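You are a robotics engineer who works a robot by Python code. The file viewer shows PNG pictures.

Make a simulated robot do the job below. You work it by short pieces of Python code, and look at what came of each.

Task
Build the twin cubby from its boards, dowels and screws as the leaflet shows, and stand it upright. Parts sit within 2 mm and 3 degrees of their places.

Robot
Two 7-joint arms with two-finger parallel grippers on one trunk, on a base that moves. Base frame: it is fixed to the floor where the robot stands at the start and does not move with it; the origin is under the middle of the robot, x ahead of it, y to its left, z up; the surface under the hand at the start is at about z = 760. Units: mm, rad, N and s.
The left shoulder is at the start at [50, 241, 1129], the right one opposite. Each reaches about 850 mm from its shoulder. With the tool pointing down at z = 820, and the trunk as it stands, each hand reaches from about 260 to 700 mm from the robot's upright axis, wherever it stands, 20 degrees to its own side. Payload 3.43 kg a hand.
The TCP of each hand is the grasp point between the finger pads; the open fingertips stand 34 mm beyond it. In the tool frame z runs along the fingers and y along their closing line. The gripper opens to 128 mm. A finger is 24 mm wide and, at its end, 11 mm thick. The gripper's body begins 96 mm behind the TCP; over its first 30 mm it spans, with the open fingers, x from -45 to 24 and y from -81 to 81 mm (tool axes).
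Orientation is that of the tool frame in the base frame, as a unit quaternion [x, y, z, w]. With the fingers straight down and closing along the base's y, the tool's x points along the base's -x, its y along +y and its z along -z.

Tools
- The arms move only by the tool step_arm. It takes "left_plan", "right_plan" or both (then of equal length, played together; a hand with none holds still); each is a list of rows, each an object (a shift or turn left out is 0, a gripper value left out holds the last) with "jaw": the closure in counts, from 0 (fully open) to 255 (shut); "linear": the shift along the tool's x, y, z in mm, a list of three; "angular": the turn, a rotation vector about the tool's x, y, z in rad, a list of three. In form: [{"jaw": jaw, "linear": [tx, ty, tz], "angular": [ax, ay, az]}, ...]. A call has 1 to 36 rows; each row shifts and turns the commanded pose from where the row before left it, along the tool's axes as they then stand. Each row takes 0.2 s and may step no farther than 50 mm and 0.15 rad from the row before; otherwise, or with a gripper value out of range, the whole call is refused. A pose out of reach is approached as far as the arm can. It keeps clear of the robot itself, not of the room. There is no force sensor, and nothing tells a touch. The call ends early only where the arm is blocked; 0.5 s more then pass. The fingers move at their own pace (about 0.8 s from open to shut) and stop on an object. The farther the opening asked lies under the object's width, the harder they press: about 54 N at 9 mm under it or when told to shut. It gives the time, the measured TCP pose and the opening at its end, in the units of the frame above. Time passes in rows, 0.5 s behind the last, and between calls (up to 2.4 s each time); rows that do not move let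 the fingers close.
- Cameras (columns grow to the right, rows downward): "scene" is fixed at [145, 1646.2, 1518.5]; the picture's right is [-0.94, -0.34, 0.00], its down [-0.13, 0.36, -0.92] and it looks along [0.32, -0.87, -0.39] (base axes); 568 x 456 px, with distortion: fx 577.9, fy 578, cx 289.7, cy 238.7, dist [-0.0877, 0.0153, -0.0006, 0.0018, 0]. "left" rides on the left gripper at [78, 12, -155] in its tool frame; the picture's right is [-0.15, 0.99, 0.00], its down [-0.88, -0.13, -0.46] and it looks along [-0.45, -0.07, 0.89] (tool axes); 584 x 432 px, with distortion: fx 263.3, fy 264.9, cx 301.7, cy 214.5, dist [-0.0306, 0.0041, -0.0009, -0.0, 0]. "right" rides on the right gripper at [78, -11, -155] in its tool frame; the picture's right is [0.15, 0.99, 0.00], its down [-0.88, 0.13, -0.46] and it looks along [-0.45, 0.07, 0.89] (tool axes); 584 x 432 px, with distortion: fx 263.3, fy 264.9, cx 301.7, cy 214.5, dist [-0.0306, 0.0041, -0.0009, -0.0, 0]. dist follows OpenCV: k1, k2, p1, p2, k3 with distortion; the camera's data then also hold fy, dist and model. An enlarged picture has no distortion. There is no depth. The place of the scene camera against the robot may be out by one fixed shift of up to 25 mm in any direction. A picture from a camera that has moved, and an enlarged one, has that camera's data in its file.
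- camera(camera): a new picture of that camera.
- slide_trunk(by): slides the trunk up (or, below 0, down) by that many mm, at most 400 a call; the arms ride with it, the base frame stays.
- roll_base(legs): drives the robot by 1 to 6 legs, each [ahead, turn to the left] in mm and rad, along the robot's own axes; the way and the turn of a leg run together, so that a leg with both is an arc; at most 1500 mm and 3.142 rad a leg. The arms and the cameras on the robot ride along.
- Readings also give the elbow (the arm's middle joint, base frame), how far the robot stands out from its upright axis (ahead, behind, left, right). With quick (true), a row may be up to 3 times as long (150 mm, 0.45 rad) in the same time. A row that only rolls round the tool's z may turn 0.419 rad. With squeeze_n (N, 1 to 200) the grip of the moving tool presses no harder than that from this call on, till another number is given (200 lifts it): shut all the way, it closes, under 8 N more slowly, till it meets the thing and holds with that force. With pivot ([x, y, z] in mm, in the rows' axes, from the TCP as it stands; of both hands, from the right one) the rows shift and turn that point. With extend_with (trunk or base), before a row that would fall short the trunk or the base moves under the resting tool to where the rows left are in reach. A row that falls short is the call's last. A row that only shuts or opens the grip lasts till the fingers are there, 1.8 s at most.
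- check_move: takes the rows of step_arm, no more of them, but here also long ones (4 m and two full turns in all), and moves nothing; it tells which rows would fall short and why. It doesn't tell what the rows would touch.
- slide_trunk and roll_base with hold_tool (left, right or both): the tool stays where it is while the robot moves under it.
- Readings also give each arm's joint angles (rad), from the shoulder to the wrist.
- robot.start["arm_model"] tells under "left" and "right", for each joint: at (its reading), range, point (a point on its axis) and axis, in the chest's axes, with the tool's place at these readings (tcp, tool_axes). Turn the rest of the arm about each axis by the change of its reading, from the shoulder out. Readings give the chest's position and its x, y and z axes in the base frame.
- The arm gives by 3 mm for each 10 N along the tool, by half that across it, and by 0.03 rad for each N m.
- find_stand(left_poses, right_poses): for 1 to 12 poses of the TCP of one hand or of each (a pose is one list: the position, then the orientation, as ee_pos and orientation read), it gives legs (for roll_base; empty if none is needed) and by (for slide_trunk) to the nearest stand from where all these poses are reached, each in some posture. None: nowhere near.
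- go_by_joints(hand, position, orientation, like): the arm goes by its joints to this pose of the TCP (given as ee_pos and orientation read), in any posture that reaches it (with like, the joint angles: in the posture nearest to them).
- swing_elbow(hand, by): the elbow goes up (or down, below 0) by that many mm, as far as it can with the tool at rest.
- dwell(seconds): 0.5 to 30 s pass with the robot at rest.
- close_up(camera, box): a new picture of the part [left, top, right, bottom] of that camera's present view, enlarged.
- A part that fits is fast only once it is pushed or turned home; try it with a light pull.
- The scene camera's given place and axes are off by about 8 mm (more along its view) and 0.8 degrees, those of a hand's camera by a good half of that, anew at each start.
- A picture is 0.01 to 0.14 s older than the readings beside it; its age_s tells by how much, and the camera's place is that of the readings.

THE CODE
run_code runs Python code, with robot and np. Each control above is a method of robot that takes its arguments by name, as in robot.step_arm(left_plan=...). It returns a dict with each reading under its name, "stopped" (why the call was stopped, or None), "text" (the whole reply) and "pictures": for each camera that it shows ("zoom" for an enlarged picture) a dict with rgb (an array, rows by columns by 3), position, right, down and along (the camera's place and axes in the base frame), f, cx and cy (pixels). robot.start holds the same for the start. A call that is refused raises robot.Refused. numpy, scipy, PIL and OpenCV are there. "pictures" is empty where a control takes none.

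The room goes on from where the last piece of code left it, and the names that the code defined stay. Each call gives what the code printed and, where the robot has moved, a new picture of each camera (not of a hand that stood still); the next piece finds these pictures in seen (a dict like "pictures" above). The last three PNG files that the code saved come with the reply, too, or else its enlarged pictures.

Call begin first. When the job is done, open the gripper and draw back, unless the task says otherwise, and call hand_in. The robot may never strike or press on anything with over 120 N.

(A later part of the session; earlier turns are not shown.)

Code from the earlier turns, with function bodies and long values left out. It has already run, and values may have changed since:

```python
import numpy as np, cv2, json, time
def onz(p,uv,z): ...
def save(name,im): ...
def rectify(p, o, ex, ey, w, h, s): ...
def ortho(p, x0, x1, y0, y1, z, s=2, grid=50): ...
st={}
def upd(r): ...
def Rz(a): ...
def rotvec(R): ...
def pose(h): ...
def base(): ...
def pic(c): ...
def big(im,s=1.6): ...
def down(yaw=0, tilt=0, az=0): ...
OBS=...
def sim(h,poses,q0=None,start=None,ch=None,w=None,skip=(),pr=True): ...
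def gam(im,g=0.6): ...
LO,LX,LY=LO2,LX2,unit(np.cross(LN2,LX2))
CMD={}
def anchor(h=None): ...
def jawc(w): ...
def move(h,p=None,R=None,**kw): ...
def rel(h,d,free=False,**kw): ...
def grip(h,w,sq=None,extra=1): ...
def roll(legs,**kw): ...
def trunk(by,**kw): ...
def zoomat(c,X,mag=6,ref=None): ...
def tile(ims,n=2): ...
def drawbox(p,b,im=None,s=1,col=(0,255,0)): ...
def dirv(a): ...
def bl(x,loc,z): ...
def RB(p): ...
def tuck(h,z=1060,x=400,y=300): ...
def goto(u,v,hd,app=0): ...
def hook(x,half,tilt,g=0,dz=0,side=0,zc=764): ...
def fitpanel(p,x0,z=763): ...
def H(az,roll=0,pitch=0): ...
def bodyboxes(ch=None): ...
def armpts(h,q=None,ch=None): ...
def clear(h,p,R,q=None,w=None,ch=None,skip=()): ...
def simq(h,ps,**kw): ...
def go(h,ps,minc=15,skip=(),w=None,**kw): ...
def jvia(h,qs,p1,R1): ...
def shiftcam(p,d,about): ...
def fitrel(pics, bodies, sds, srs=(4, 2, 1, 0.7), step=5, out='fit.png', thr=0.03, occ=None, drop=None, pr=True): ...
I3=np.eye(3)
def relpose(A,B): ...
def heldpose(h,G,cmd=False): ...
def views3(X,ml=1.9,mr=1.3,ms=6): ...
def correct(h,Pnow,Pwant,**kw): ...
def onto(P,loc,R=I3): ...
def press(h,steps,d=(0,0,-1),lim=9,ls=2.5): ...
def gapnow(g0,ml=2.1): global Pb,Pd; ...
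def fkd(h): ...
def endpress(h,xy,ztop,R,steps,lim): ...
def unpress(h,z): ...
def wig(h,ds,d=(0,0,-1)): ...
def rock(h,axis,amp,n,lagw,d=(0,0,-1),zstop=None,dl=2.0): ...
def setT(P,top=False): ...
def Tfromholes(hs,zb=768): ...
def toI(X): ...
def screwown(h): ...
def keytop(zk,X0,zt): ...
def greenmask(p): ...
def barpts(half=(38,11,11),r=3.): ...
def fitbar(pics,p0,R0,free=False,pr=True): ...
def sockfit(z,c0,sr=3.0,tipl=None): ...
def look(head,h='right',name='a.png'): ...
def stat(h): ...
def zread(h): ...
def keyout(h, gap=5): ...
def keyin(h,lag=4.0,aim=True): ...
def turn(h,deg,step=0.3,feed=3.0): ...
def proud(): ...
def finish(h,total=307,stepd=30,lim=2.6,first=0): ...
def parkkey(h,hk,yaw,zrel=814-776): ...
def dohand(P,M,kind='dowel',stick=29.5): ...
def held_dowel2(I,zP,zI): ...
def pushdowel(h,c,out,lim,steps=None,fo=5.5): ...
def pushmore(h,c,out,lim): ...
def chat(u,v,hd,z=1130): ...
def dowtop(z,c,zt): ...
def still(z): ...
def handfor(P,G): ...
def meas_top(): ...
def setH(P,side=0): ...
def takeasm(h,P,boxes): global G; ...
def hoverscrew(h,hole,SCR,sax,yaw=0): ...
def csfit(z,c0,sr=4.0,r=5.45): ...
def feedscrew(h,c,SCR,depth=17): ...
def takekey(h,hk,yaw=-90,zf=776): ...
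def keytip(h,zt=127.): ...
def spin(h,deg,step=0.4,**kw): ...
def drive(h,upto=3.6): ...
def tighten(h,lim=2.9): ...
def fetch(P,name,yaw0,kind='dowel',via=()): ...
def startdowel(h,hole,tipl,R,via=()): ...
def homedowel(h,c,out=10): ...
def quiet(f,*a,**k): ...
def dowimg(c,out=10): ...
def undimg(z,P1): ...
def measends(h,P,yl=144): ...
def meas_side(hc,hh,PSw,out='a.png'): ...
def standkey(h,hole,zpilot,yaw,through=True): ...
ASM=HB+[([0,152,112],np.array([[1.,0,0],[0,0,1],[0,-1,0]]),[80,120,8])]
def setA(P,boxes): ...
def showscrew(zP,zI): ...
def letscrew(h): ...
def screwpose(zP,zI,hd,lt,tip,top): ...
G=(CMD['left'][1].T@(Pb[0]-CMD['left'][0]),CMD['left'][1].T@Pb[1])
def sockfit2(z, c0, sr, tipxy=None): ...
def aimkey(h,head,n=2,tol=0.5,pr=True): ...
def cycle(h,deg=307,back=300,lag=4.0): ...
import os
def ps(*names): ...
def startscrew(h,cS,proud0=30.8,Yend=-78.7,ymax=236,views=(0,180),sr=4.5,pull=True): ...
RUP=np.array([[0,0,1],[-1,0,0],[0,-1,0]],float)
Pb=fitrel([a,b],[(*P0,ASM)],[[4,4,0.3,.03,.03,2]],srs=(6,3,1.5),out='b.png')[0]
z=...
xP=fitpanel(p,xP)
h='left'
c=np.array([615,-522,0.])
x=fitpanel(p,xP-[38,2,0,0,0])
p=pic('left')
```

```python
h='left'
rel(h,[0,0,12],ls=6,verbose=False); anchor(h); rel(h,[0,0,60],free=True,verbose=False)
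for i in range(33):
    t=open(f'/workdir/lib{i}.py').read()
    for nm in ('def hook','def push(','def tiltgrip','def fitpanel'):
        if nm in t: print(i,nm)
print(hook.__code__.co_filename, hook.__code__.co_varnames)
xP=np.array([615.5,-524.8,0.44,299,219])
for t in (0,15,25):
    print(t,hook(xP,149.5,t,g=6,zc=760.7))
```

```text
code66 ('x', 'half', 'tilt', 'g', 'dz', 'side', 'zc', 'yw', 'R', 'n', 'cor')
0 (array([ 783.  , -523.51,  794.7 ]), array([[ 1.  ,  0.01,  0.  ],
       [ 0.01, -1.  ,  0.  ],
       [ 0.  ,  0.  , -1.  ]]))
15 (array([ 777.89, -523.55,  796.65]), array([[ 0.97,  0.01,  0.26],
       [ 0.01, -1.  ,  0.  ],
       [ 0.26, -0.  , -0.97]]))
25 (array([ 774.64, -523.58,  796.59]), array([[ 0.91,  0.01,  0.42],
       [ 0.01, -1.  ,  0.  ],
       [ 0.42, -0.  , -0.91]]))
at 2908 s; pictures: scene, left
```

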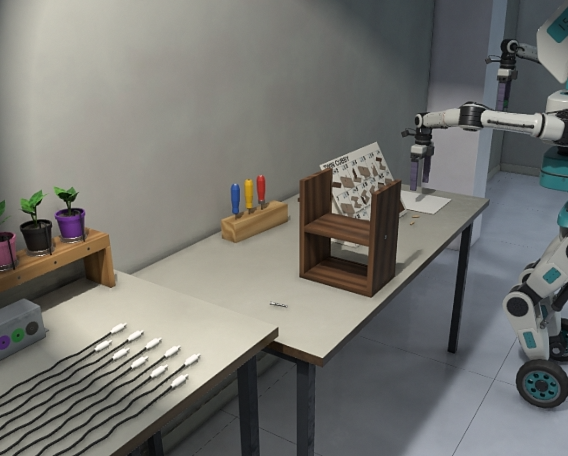

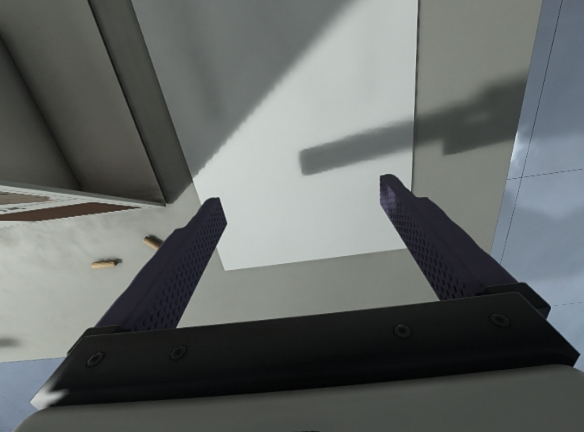

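```python
h='left'
roll([[50,0]])
upd(robot.dwell(seconds=0.5)); 
for t in (10,20,25):
    pA,RA=hook(xP,149.5,t,g=5,zc=760.7); pA=pA+[0,-20,0]
    print(t); sim(h,[(pA+[0,0,70],RA),(pA,RA)],w=90,skip=('table',))
```

```text
base [  45.3  -699.59    0.38] None
10
0 [ 779. -544.  866.] ikerr 42.8 clear 65 leaflet q [ 1.5  -0.11 -1.74  0.06 -1.43  1.31  0.18] elb [ 401. -508. 1115.]
1 [ 779. -544.  796.] ikerr 53.8 clear 81 leaflet q [ 1.39 -0.1  -1.75  0.06 -1.43  1.2   0.18] elb [ 396. -507. 1079.]
20
0 [ 775. -544.  867.] ikerr 0.0 clear 65 leaflet q [ 1.51  0.02 -1.72  0.35 -1.58  1.14  0.36] elb [ 405. -469. 1118.]
1 [ 775. -544.  797.] ikerr 7.6 clear 80 leaflet q [ 1.38 -0.03 -1.68  0.23 -1.62  1.02  0.31] elb [ 399. -486. 1079.]
25
0 [ 774. -544.  867.] ikerr 0.0 clear 65 leaflet q [ 1.53  0.18 -1.76  0.69 -1.68  1.04  0.58] elb [ 403. -421. 1124.]
1 [ 774. -544.  797.] ikerr 0.0 clear 80 leaflet q [ 1.39  0.11 -1.72  0.53 -1.73  0.94  0.53] elb [ 400. -442. 1081.]
at 2910 s; pictures: scene, right, left
```

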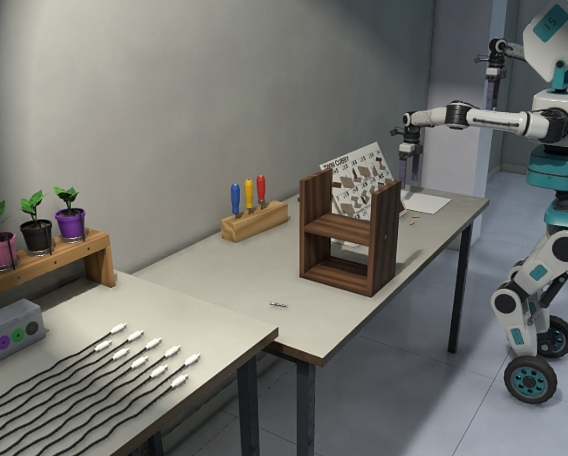

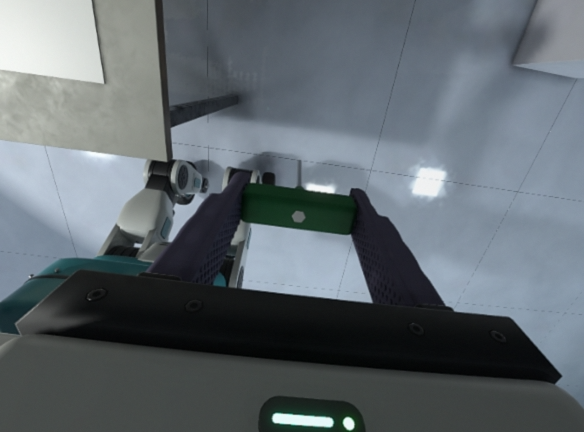

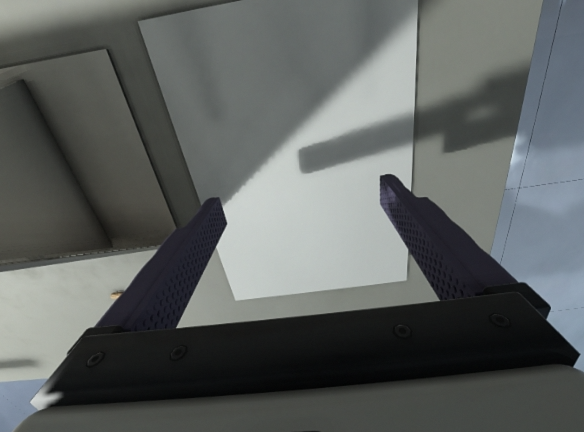

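```python
h='left'
p=pic('left'); xP=fitpanel(p,xP)
pA,RA=hook(xP,xP[3]/2,25,g=5,zc=760.7); pA=pA+[0,-20,0]
go(h,[(pA+[0,0,70],RA),(pA+[0,0,14],RA)],jaw=jawc(90),w=90,skip=('table',),verbose=False)
upd(robot.dwell(seconds=0.5)); p=pic('left')
save('a.png',ortho(p,680,860,-660,-420,763,3,20))
print(pose(h)[0],pA)
```

```text
panel [ 616.41 -525.19    0.51  299.45  219.54] [(0, 6), (90, 19), (270, 13)] rms 0.06
sim ikerr 0.0 clear 65 leaflet margin 0.52 min|j6| 0.96 end q [ 1.42  0.12 -1.72  0.56 -1.73  0.96  0.54]
[ 773.87 -543.29  811.1 ] [ 774.78 -543.77  796.59]
at 2912 s; pictures: scene, left, a.png
```

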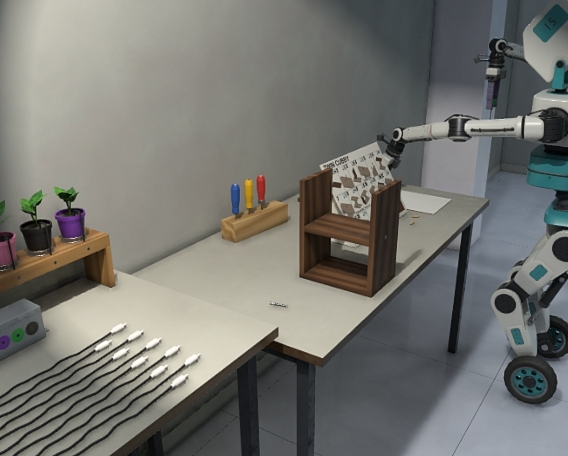

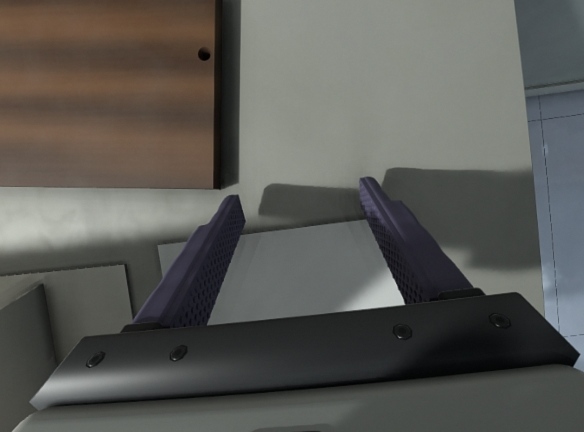

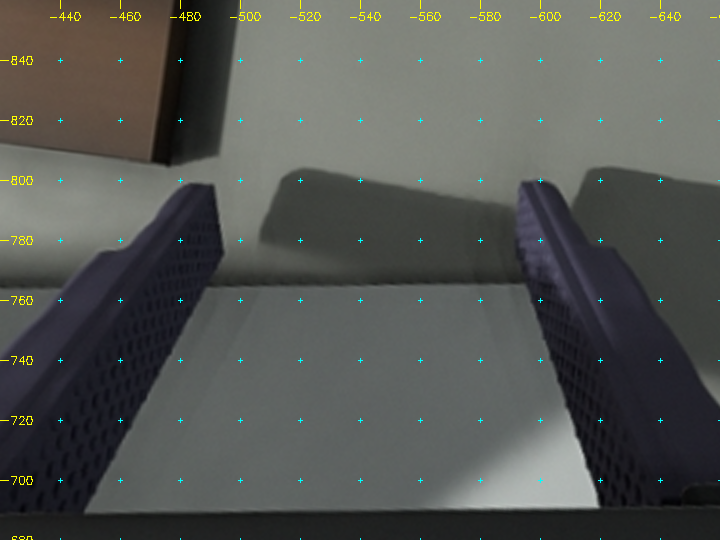

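```python
h='left'
o=press(h,[7,4,2,1.5,1.5,1.5],lim=1.4)
print(CMD[h][0])
rel(h,[-60,0,0],ls=6)
upd(robot.dwell(seconds=0.5)); p=pic('left')
save('a.png',ortho(p,620,800,-660,-400,763,3,20))
```

```text
at 802.9 lag -0.9 side [-0.08 -1.21  0.  ] ang [-0.06 -0.11 -0.09] w 89.5
at 798.8 lag -1.0 side [-0.02  0.15  0.  ] ang [-0.09 -0.11  0.02] w 89.5
at 796.7 lag -1.1 side [ 1.73 -0.64  0.  ] ang [-0.09 -0.11  0.02] w 89.5
at 797.3 lag 1.0 side [ 0.98 -0.94  0.  ] ang [-0.11  0.03  0.03] w 89.5
at 797.2 lag 2.4 side [ 0.98 -0.94  0.  ] ang [ 0.03  0.04 -0.06] w 89.5
[ 774.27 -543.55  794.77]
left at [ 714.66 -540.94  796.8 ] err [-0.39 -2.61 -2.03] [ 0.19  0.52 -0.02] w 89.5 t 2917.8
at 2918 s; pictures: scene, left, a.png
```

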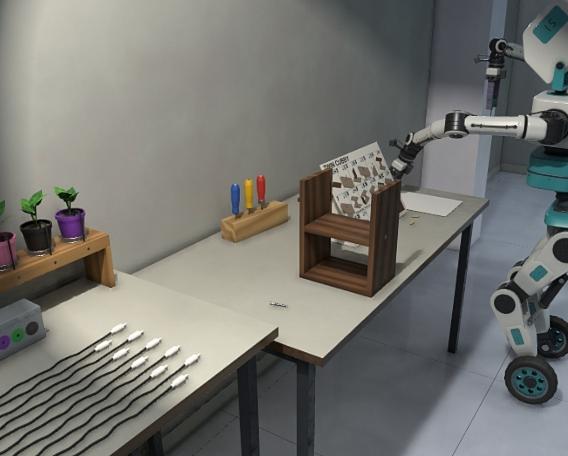

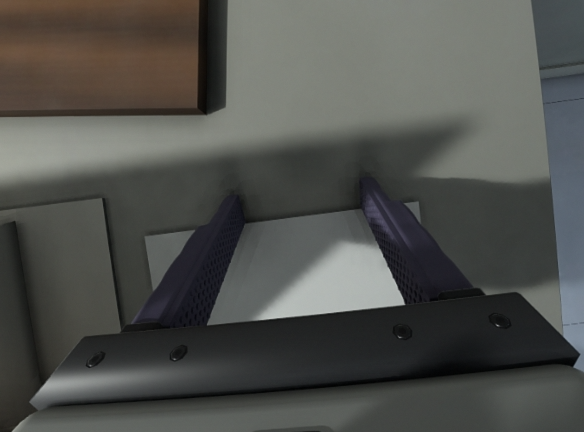

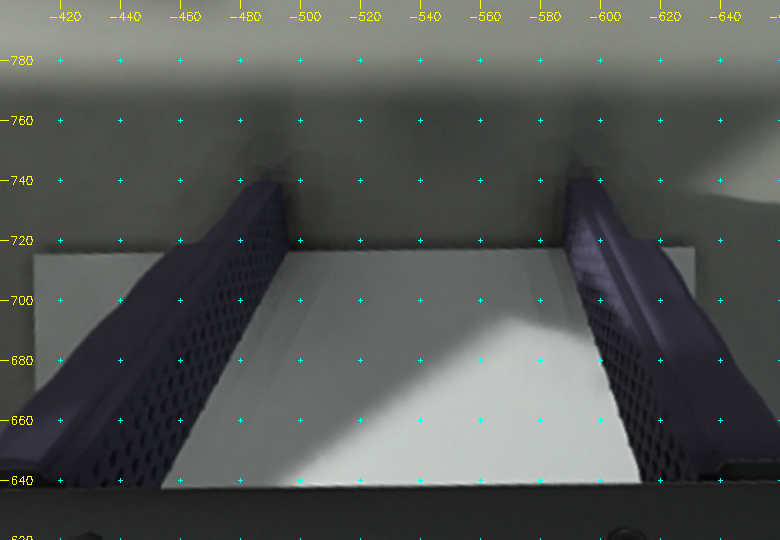

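```python
h='left'
rel(h,[-90,0,0.7],ls=8)
rel(h,[6,0,3],ls=4,verbose=False); anchor(h); rel(h,[0,0,60],free=True,verbose=False)
roll([[-130,0]])
go(h,[([560,-530,1000],down(0))],w=90,verbose=False)
upd(robot.dwell(seconds=0.5)); p=pic('left'); xP=fitpanel(p,np.array([477,-522,0.5,299,219]))
```

```text
left at [ 623.39 -542.02  796.6 ] err [ 0.87 -1.53 -1.13] [-0.01  0.38 -0.07] w 89.5 t 2921.0
base [ -81.79 -699.78    0.38] None
sim ikerr 0.0 clear 98 table margin 0.26 min|j6| 1.71 end q [ 1.76  0.02 -1.75  0.3  -1.35  1.71  0.27]
panel [ 475.16 -521.08    0.44  299.47  219.21] [(0, 25), (180, 23), (90, 17), (270, 11)] rms 0.11
at 2928 s; pictures: scene, right, left
```

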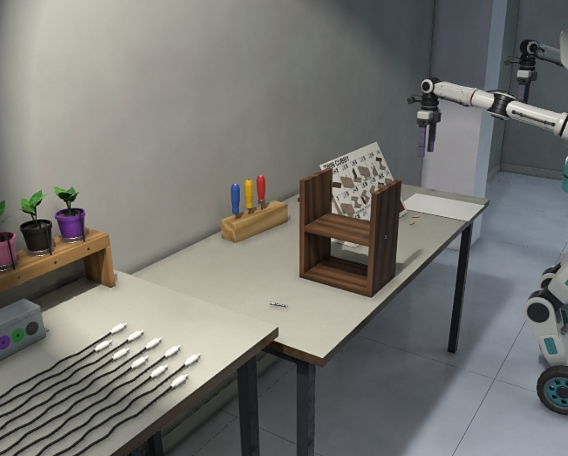

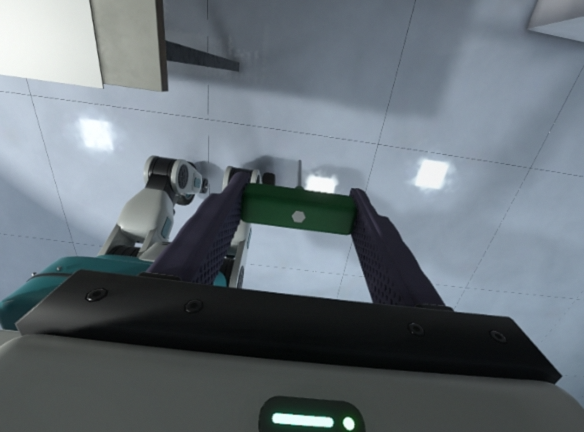

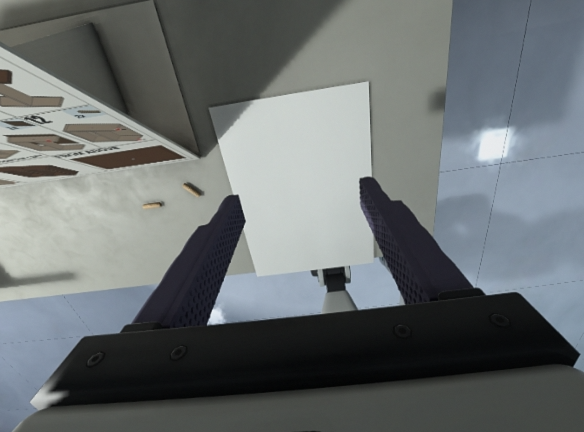

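```python
h='left'
pA,RA=hook(xP,xP[3]/2,25,g=4,zc=760.7)
go(h,[(pA+[0,0,70],RA),(pA+[0,0,12],RA)],jaw=jawc(110),w=110,skip=('table',),verbose=False)
o=press(h,[6,3,2,1.5,1.5],lim=1.2)
move(h,[530.5,CMD[h][0][1],795.6],None,ls=7,free=False)
rel(h,[6,0,3],ls=4,verbose=False); anchor(h); rel(h,[0,0,60],free=True,verbose=False)
go(h,[([420,-530,1000],down(0))],w=110,verbose=False)
upd(robot.dwell(seconds=0.5)); p=pic('left'); xP=fitpanel(p,np.array([383,-521,0.5,299,219]))
save('a.png',ortho(p,200,560,-700,-340,760,2,20))
```

```text
sim ikerr 0.0 clear 64 leaflet margin 0.64 min|j6| 0.96 end q [ 1.44  0.24 -1.76  0.74 -1.74  0.96  0.6 ]
at 801.2 lag -1.8 side [0.63 1.16 0.  ] ang [-0.1  -0.06 -0.07] w 109.6
at 799.3 lag -0.7 side [ 0.05 -1.05  0.  ] ang [-0.1  -0.06 -0.07] w 109.6
at 797.7 lag -0.3 side [-0.22  0.01  0.  ] ang [-0.1  -0.06 -0.07] w 109.6
at 797.2 lag 0.7 side [0.36 0.16 0.  ] ang [-0.1  -0.06 -0.07] w 109.6
at 796.7 lag 1.7 side [0.27 0.14 0.  ] ang [-0.03  0.07  0.07] w 109.6
left at [ 530.32 -518.58  796.7 ] err [ 0.18 -0.92 -1.1 ] [-0.14  0.39 -0.19] w 109.6 t 2936.3
sim ikerr 0.0 clear 91 table margin 0.41 min|j6| 1.60 end q [ 1.92  0.57 -1.75  1.5  -1.28  1.6   0.9 ]
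panel [ 382.27 -522.53    0.57  299.48  219.26] [(0, 25), (180, 21), (90, 25), (270, 18)] rms 0.12
at 2940 s; pictures: scene, left, a.png
```

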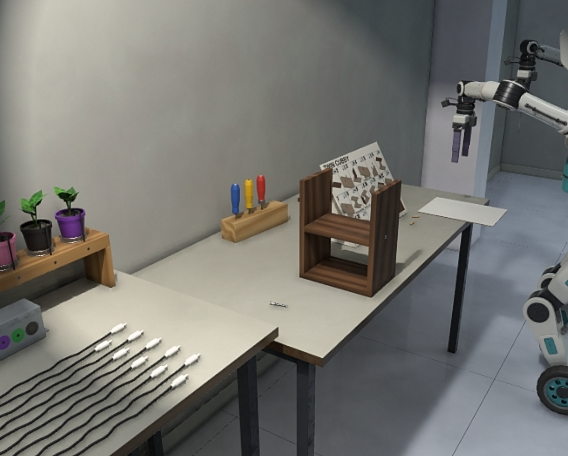

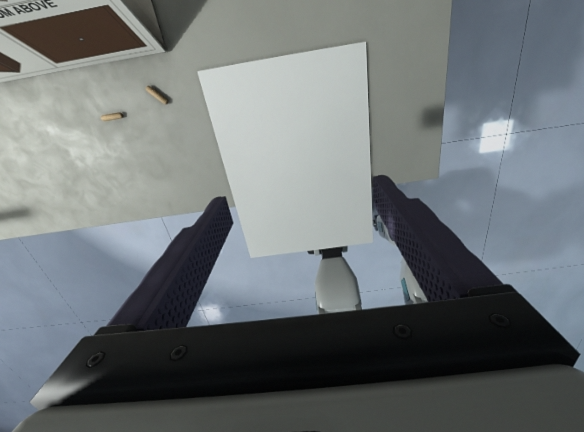

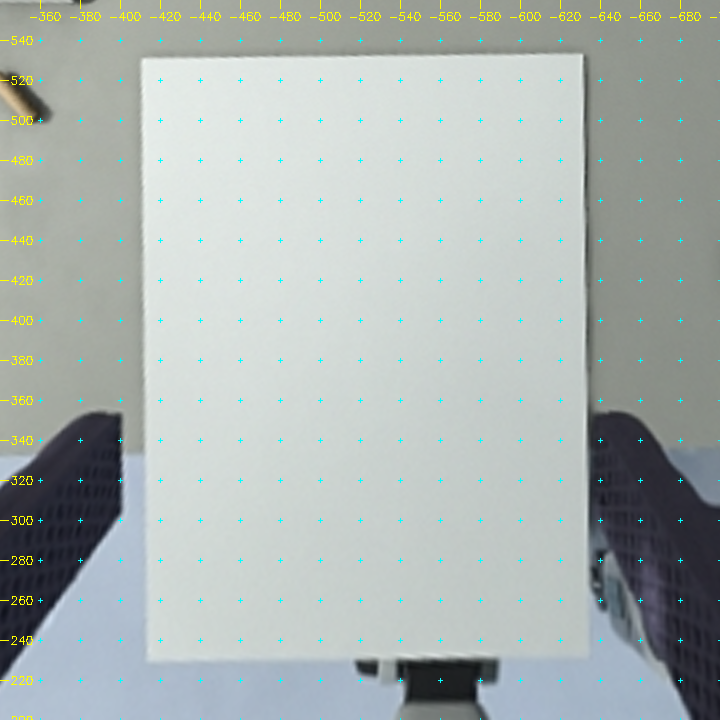

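```python
h='left'
tuck('left',1060)
roll([[-230,0]])
goto(-70,-1075,6,app=240)
print(st['chest position'][2])
azP=xP[2]; gp=bl(xP,[-xP[3]/2+55,0],761.5); print(gp)
pre=gp-dirv(azP)*105
psP=[(RB([400,420,1020]),down(-90,50,-90)),([200,-520,930],H(-85,0)),([190,-520,900],H(-70,-90)),(pre+[0,0,100],H(azP,-90)),(pre,H(azP,-90)),(gp,H(azP,-90))]
sim(h,psP,w=30);
```

```text
base [-312.42 -699.44    0.55] None
base [-314.28 -700.64   89.99] None
base [ -315.85 -1102.99    89.82] None
base [ -316.84 -1097.88     6.91] None
base [  -67.29 -1076.89     6.57] None
1137.6
[ 287.54 -523.48  761.5 ]
0 [ 282. -614. 1020.] ikerr 0.0 clear 230 table q [ 1.42  1.38 -1.27  1.28 -0.76  1.83 -1.61] elb [  -4. -518. 1132.]
1 [ 200. -520.  930.] ikerr 80.9 clear 137 table q [ 1.04  1.43 -1.69  0.91  0.    1.98 -2.22] elb [ -28. -518. 1103.]
2 [ 190. -520.  900.] ikerr 79.6 clear 123 table q [ 0.28  1.35 -0.88  0.77  0.    1.98 -0.63] elb [ -46. -524. 1063.]
3 [ 183. -525.  862.] ikerr 0.0 clear 135 table q [-0.1   1.71 -1.4   1.82  1.5   1.49 -1.67] elb [ -76. -518. 1161.]
4 [ 183. -525.  762.] ikerr 0.0 clear 111 table q [-0.13  1.38 -1.33  1.46  1.43  1.45 -1.64] elb [ -86. -528. 1060.]
5 [ 288. -523.  762.] ikerr 0.0 clear 6 table q [ 0.    1.3  -1.14  1.41  1.38  1.13 -1.62] elb [ -72. -533. 1036.]
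at 2961 s; pictures: scene, right, left
```

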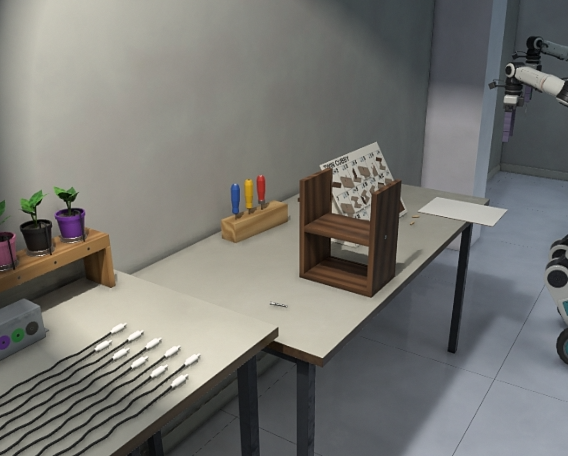

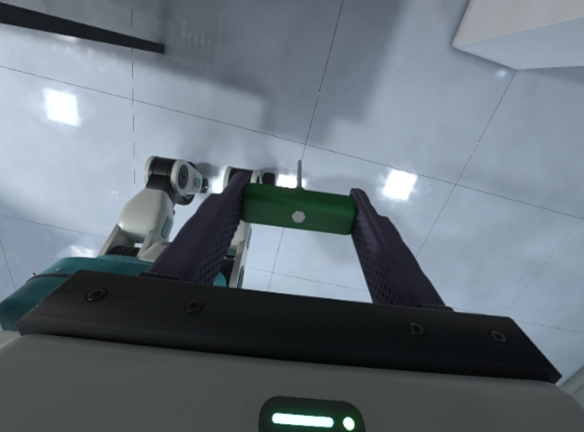

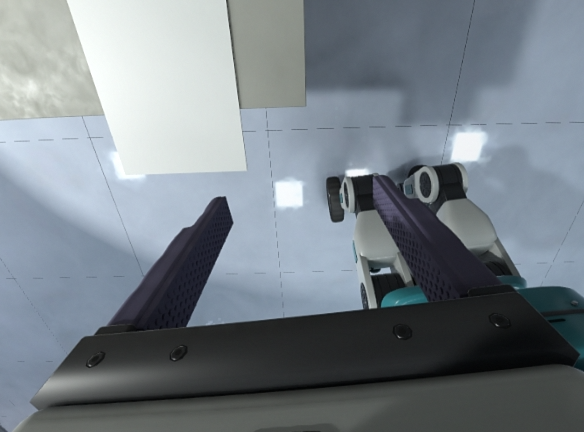

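```python
h='left'
p=pic('left'); xP=fitpanel(p,xP); azP=xP[2]; gp=bl(xP,[-xP[3]/2+55,0],761.5); pre=gp-dirv(azP)*105
OBS['panel']=(np.r_[xP[:2],761.5],Rz(xP[2]),[150,110,1.5]); print(OBS['table'])
psP=[([300,-760,1020],down(-90,50,-90)),([250,-780,940],H(-80,0)),([230,-740,900],H(-65,-90)),([200,-620,880],H(-30,-90)),(pre+[0,0,70],H(azP,-90)),(pre,H(azP,-90))]
sim(h,psP,w=30);
```

```text
panel [ 383.18 -521.69    0.39  299.03  219.49] [(180, 21), (90, 18), (270, 20)] rms 0.11
([689, -37, 745], array([[1., 0., 0.],
       [0., 1., 0.],
       [0., 0., 1.]]), [361, 700, 15])
0 [ 300. -760. 1020.] ikerr 0.0 clear 232 table q [ 1.39  1.34 -1.25  1.73 -0.75  1.47 -1.28] elb [   8. -520. 1128.]
1 [ 250. -780.  940.] ikerr 0.0 clear 124 arm-panel q [ 0.72  1.46 -1.31  1.73  0.01  1.26 -2.16] elb [ -43. -517. 1101.]
2 [ 230. -740.  900.] ikerr 0.0 clear 60 panel q [ 0.32  1.58 -1.17  1.75  0.26  1.19 -0.92] elb [ -70. -516. 1124.]
3 [ 200. -620.  880.] ikerr 0.0 clear 66 panel q [ 0.12  1.74 -1.42  1.78  0.95  1.33 -1.44] elb [ -83. -519. 1170.]
4 [ 184. -523.  832.] ikerr 0.0 clear 45 panel q [ 0.02  1.61 -1.5   1.72  1.48  1.47 -1.66] elb [ -81. -517. 1131.]
5 [ 184. -523.  762.] ikerr 0.0 clear 17 panel q [-0.05  1.38 -1.42  1.46  1.44  1.46 -1.63] elb [ -82. -527. 1061.]
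at 2961 s; pictures: none, as the robot has not moved
```

```python
h='left'
go(h,psP[:4],w=40,jaw=jawc(40),verbose=False)
go(h,psP[4:],w=40,minc=12)
upd(robot.dwell(seconds=0.5)); print(st['left_joint angles'])
a=pic('left'); save('a.png',tile([drawbox(a,*OBS['panel']) if False else a['rgb'],zoomat('scene',gp,5)['rgb']]))
```

```text
sim ikerr 0.0 clear 60 panel margin 0.54 min|j6| 1.19 end q [ 0.12  1.74 -1.42  1.78  0.95  1.33 -1.44]
sim ikerr 0.0 clear 16 panel margin 0.48 min|j6| 1.44 end q [ 0.3   1.39 -1.84  1.47  1.51  1.53 -1.64]
left at [ 184.25 -524.44  760.1 ] err [-0.58  1.39  1.4 ] [-0.06  0.45 -0.01] w 40.7 t 2972.6
[0.503, 1.358, -2.087, 1.456, 1.566, 1.578, -1.641]
at 2973 s; pictures: scene, left, a.png
```

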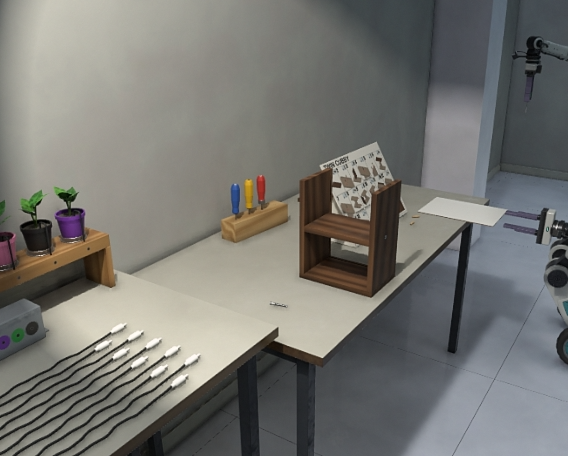

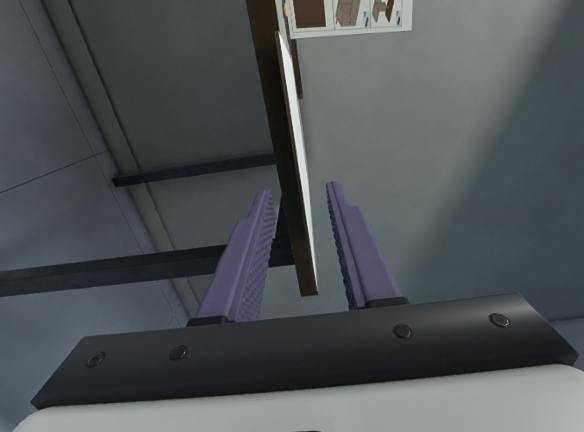

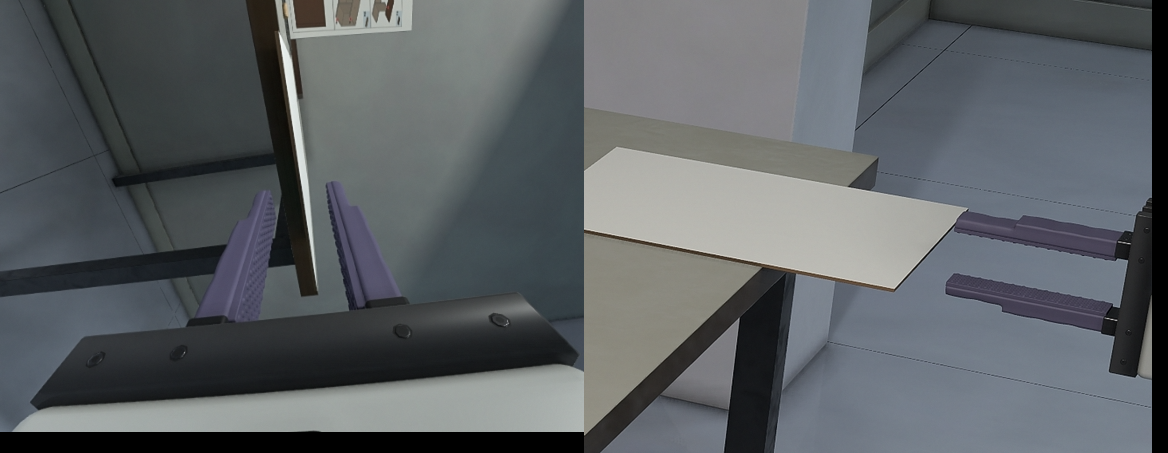

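```python
h='left'
OBS.pop('panel')
go(h,[(gp+[0,0,0.5],H(azP,-90))],w=40,minc=3,ls=15)
grip(h,12,200,1); grip(h,0,200,2)
PAN=[([0,0,0],I3,[149.6,109.6,1.5])]
Pp=(np.r_[xP[:2],761.5],Rz(xP[2])); takeasm(h,Pp,PAN); setA(Pb,ASM)
rel(h,[0,0,20],ls=8); rel(h,[0,0,100],ls=25)
print(st['left_gripper_width'])
```

```text
sim ikerr 0.0 clear 5 table margin 0.77 min|j6| 1.23 end q [ 0.38  1.31 -1.62  1.4   1.5   1.23 -1.62]
left at [ 288.21 -521.78  761.5 ] err [ 0.46 -0.56  0.5 ] [ 0.36 -0.07  0.11] w 40.7 t 2974.9
left grip 11.5
left grip 2.4
left at [ 288.63 -523.01  781.7 ] err [-0.15  0.91  0.09] [-0.02 -0.48  0.  ] w 2.4 t 2977.9
left at [ 290.25 -522.09  881.1 ] err [-1.77 -0.02  0.69] [-0.05 -0.25  0.  ] w 2.4 t 2979.2
2.4
at 2979 s; pictures: scene, left
```

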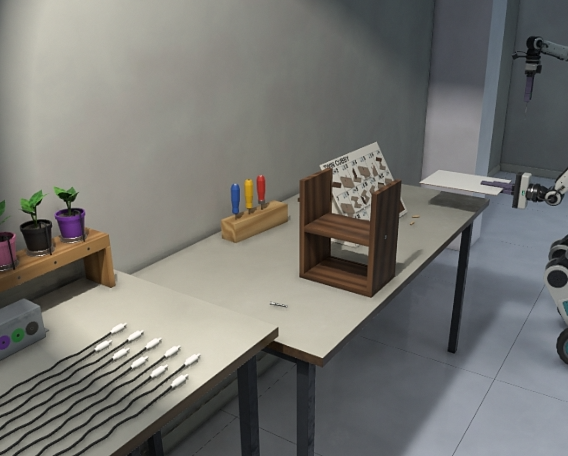

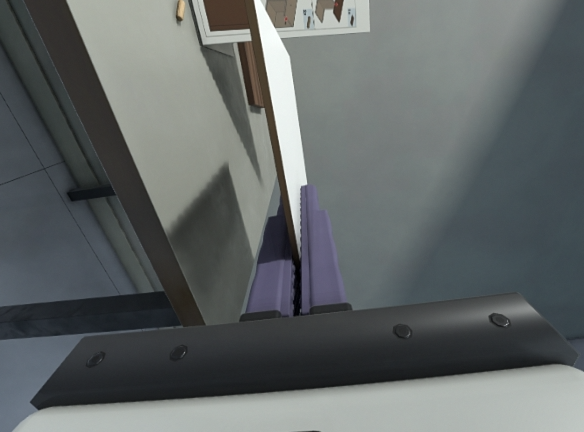

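```python
ps('clear','bodyboxes','bodyclear')
roll([[-250,0]])
h='left'; hd=base()[2]
psQ=[(RB([330,480,930]),H(hd-35,-90)),(RB([350,340,980]),H(hd-70,-60)),(RB([380,300,1020]),H(hd-80,0,10)),(RB([420,290,1100]),down(hd-85,45,hd-85)),(RB([420,280,1180]),down(hd-60)),(RB([420,200,1220]),down(hd))]
sim(h,psQ,w=3);
```

```text
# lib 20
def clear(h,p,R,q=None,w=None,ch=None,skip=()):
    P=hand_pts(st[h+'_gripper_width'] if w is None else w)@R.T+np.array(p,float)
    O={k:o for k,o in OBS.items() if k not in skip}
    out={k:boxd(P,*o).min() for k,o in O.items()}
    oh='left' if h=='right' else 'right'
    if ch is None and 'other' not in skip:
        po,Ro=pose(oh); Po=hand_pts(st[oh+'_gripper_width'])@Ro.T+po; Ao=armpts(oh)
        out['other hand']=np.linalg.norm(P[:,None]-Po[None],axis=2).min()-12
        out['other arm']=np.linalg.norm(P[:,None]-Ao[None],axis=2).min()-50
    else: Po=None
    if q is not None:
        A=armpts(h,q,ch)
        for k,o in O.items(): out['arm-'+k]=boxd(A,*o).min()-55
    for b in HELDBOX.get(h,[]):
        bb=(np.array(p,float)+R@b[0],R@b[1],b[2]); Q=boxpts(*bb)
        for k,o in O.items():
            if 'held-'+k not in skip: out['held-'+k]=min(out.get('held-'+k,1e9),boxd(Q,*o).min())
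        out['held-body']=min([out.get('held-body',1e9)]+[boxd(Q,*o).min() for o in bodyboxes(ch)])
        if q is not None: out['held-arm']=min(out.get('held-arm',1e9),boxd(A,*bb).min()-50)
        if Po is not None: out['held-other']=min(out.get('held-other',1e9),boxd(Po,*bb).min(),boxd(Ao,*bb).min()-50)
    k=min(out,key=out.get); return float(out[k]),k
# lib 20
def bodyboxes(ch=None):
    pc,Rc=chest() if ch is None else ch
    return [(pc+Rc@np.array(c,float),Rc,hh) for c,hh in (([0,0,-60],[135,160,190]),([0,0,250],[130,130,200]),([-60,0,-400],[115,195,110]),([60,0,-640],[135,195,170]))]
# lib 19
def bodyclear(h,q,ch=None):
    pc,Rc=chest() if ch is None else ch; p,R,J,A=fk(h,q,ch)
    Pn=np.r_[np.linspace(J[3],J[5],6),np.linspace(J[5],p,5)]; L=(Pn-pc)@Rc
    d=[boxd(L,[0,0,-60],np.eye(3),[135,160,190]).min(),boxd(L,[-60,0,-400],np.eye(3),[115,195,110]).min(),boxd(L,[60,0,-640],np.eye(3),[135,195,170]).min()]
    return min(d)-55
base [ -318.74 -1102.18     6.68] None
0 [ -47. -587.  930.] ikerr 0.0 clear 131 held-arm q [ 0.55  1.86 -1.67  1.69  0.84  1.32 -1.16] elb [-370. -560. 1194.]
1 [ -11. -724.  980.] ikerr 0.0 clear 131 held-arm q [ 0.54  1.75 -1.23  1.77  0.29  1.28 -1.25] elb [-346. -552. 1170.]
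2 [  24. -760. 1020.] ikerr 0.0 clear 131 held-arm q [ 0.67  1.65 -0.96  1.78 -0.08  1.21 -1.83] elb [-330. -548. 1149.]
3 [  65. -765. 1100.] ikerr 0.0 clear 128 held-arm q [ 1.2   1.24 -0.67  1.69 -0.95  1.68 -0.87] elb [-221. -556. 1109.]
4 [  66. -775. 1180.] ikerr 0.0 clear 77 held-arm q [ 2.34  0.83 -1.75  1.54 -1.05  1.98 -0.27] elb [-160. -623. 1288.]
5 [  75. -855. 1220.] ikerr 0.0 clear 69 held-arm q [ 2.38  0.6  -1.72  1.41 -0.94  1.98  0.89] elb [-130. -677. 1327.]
at 2982 s; pictures: scene, right, left
```

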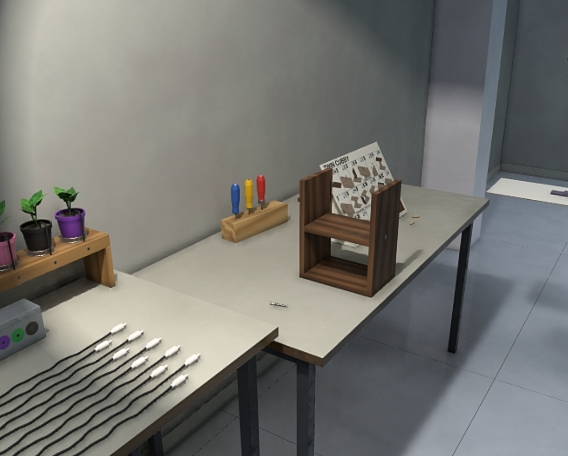

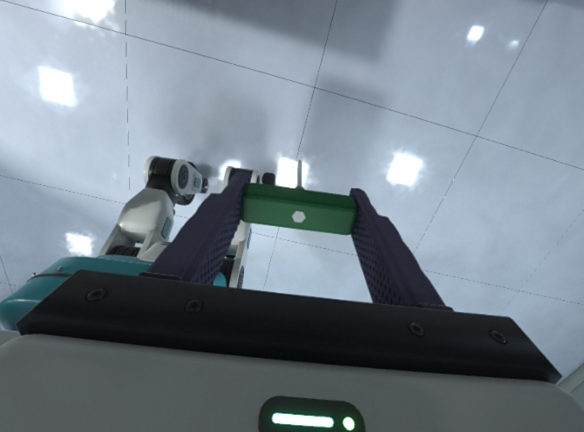

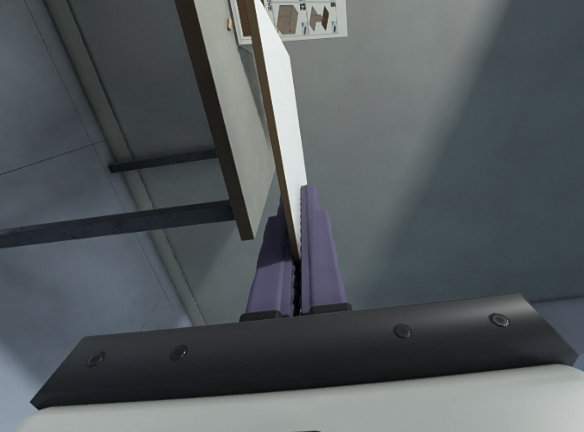

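```python
h='left'
psQ=psQ[:4]+[(RB([420,240,1120]),down(hd-60)),(RB([430,160,1130]),down(hd))]
go(h,psQ,w=3,verbose=False,as_=0.1,ls=30)
trunk(88)
upd(robot.dwell(seconds=0.5)); print(pose(h),st['left_gripper_width'],st['left_joint angles'])
save('a.png',zoomat('scene',heldpose(h,G)[0],5)['rgb'])
```

```text
sim ikerr 0.0 clear 75 held-arm margin 0.05 min|j6| 1.21 end q [ 2.18  0.6  -1.66  1.61 -1.05  1.81  1.04]
chest 1225.8 None
(array([  90.14, -894.14, 1218.9 ]), array([[ 0.99,  0.11, -0.  ],
       [ 0.11, -0.99, -0.  ],
       [-0.  ,  0.  , -1.  ]])) 2.4 [2.257, 0.586, -1.773, 1.604, -0.997, 1.744, 1.002]
at 2996 s; pictures: scene, right, left, a.png
```

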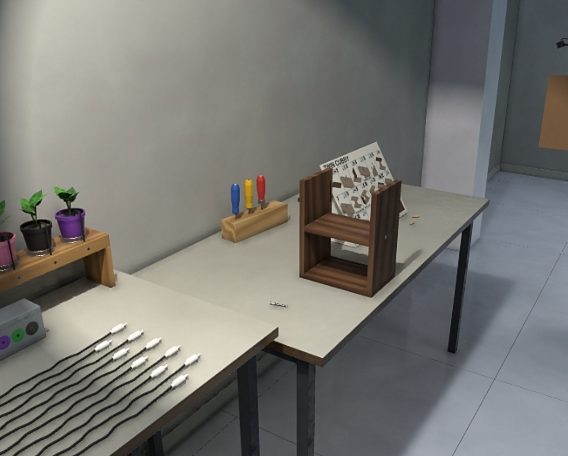

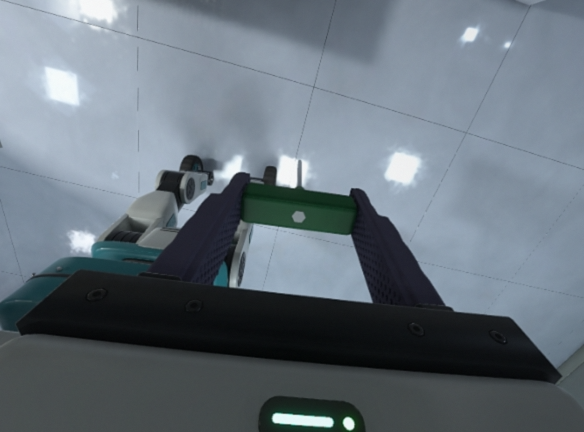

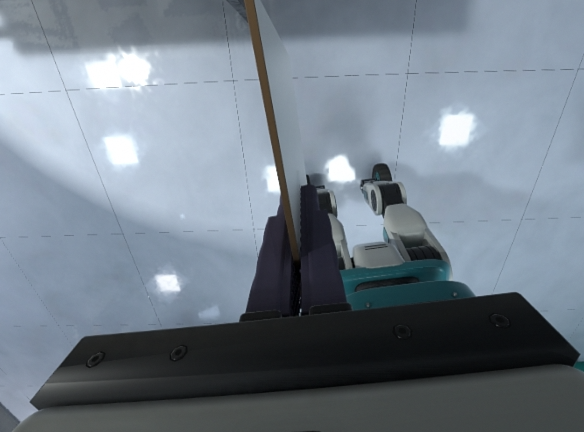

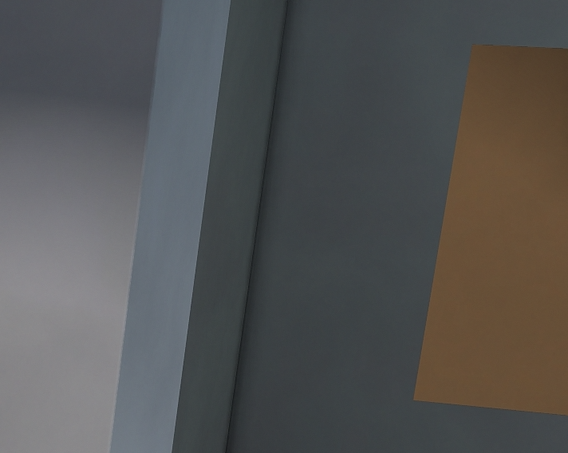

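```python
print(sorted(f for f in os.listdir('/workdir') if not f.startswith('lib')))
ps('rectify')
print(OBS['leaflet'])
goto(-60,30,0,app=260)
print(pose('left')[0],pose('right')[0])
```

```text
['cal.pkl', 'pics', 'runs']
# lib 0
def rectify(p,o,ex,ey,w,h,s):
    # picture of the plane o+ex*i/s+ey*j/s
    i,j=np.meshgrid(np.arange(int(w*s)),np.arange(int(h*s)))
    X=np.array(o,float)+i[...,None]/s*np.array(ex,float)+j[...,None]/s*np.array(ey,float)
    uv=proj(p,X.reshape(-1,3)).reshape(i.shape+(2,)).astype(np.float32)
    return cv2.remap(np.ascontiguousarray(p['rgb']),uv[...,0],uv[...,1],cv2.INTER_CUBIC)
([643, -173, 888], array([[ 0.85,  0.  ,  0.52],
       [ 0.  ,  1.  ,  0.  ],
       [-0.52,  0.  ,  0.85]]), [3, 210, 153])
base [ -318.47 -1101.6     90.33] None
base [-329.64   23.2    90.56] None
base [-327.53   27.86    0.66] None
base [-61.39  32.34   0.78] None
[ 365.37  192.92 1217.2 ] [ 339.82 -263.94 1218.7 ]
at 3017 s; pictures: scene, right, left
```

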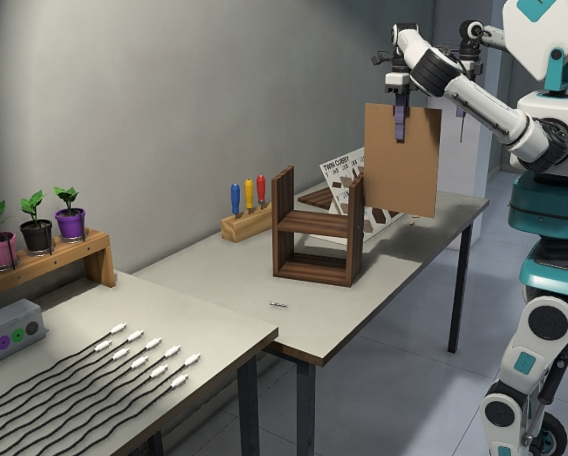

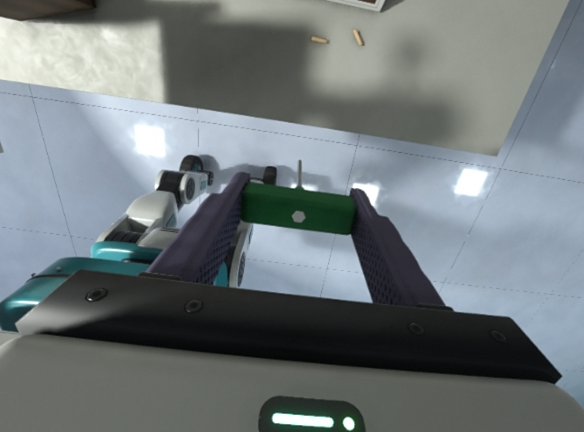

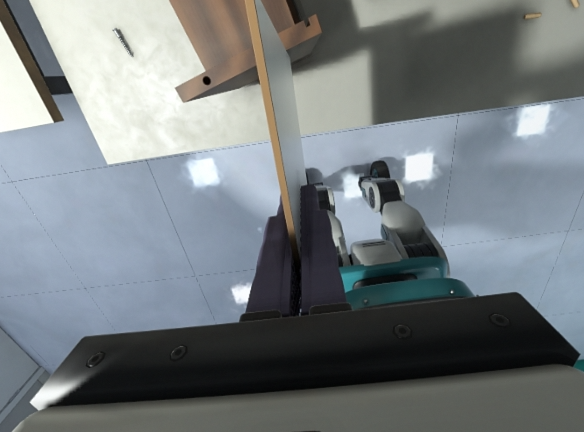

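```python
roll([[-120,0]])
upd(robot.dwell(seconds=0.5)); print(st['left_gripper_width'],pose('left')[0])
Pi=heldpose('left',G)
s=zoomat('scene',[480,220,1020],1.9); l=pic('left')
save('a.png',tile([big(s['rgb'],1),l['rgb']]))
print(onz(l,[178,90],1064),onz(l,[318,20],1064))
```

```text
base [-181.39   31.06    1.12] None
2.4 [ 245.41  191.86 1218.6 ]
[ 330.74  309.17 1064.  ] [ 371.76  156.58 1064.  ]
at 3020 s; pictures: scene, right, left, a.png
```

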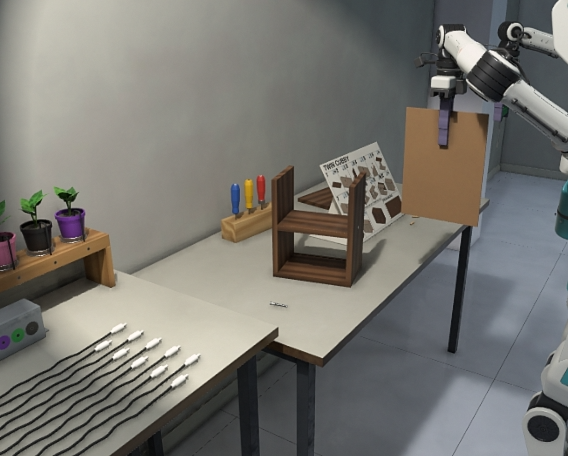

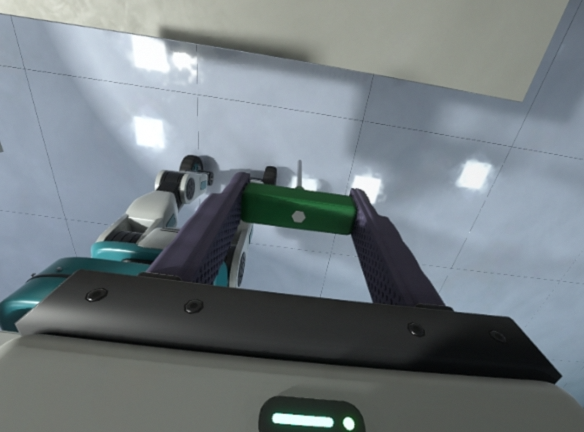

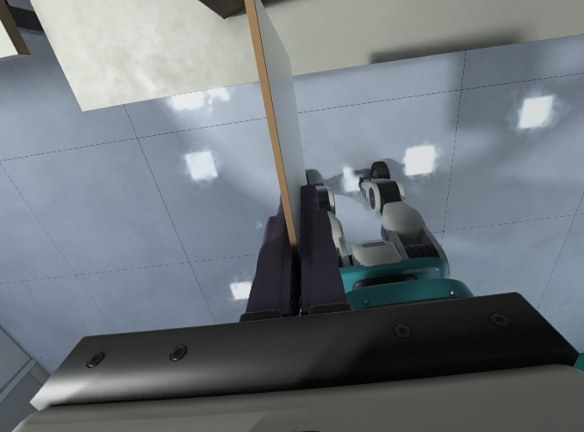

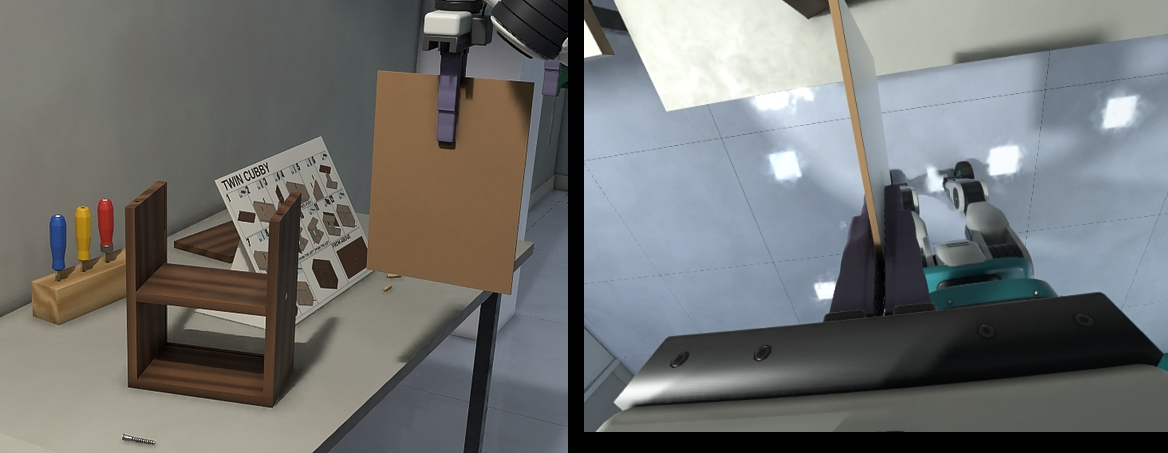

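```python
P0=(np.array([479,238,920.]),Rz(15)@RUP); b=zoomat('scene',[580,260,920],2.5)
Pb=fitrel([b],[(*P0,ASM)],[[10,10,0.3,.03,.03,4]],srs=(8,4,2),out=None)[0]; print(Pb[0],np.degrees(rotvec(Pb[1]@RUP.T))); setA(Pb,ASM)
h='right'
go(h,[([330,-240,1080],down(0,30,0)),([390,-220,1010],down(0,60,0))],verbose=False)
upd(robot.dwell(seconds=0.6))
LO,LR,LH=OBS['leaflet']; LO=np.array(LO,float)
def lf(vv,ss): return LO+[0,vv+173,0]+LR[:,2]*ss
z=zoomat(h,lf(-173,0),1.3); save('a.png',rectify(z,lf(40,155),[0,-1,0],-LR[:,2],425,310,2.6))
```

```text
fitrel n [705] inl 0.94 cams [[3.2, 2.1, -6.7]]
[474.02 234.68 920.01] [ 0.01 -0.   16.2 ]
sim ikerr 10.2 clear 146 held-leaflet margin 0.03 min|j6| 1.07 end q [ 1.33  1.09 -1.61  2.13 -2.83  1.07  1.44]
0 [ 330. -240. 1080.] ikerr 0.0 clear 206 held-table q [ 1.88  1.11 -1.73  2.06 -1.84  1.32  1.02] elb [  26. -476. 1270.]
1 [ 390. -220. 1010.] ikerr 10.2 clear 146 held-leaflet q [ 1.33  1.09 -1.61  2.13 -2.83  1.07  1.44] elb [  33. -473. 1186.]
Traceback (most recent call last):
  File "code278", line 4, in <module>
    go(h,[([330,-240,1080],down(0,30,0)),([390,-220,1010],down(0,60,0))],verbose=False)
    ~~^^^^^^^^^^^^^^^^^^^^^^^^^^^^^^^^^^^^^^^^^^^^^^^^^^^^^^^^^^^^^^^^^^^^^^^^^^^^^^^^^
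RuntimeError: unsafe path
at 3020 s; pictures: 3684_zoom.png
```

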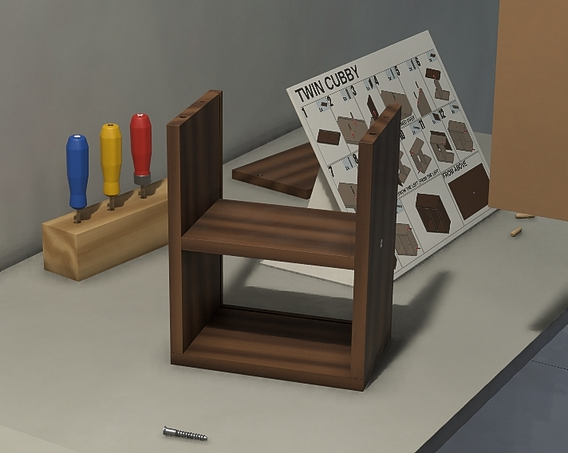

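```python
h='right'
go(h,[([350,-240,1080],down(0,30,0)),([440,-220,985],down(0,52,0))],verbose=False)
upd(robot.dwell(seconds=0.6))
LO,LR,LH=OBS['leaflet']; LO=np.array(LO,float)
def lf(vv,ss): return LO+[0,vv+173,0]+LR[:,2]*ss
z=zoomat(h,lf(-173,0),1.1); save('a.png',rectify(z,lf(40,155),[0,-1,0],-LR[:,2],425,310,2.6))
z=zoomat(h,lf(-270,-20),5); save('b.png',gam(rectify(z,lf(-225,40),[0,-1,0],-LR[:,2],90,110,9),0.7))
```

```text
sim ikerr 0.0 clear 91 held-leaflet margin 0.23 min|j6| 0.98 end q [ 1.37  0.96 -1.63  1.87 -2.63  0.98  1.31]
at 3023 s; pictures: scene, right, a.png, b.png
```

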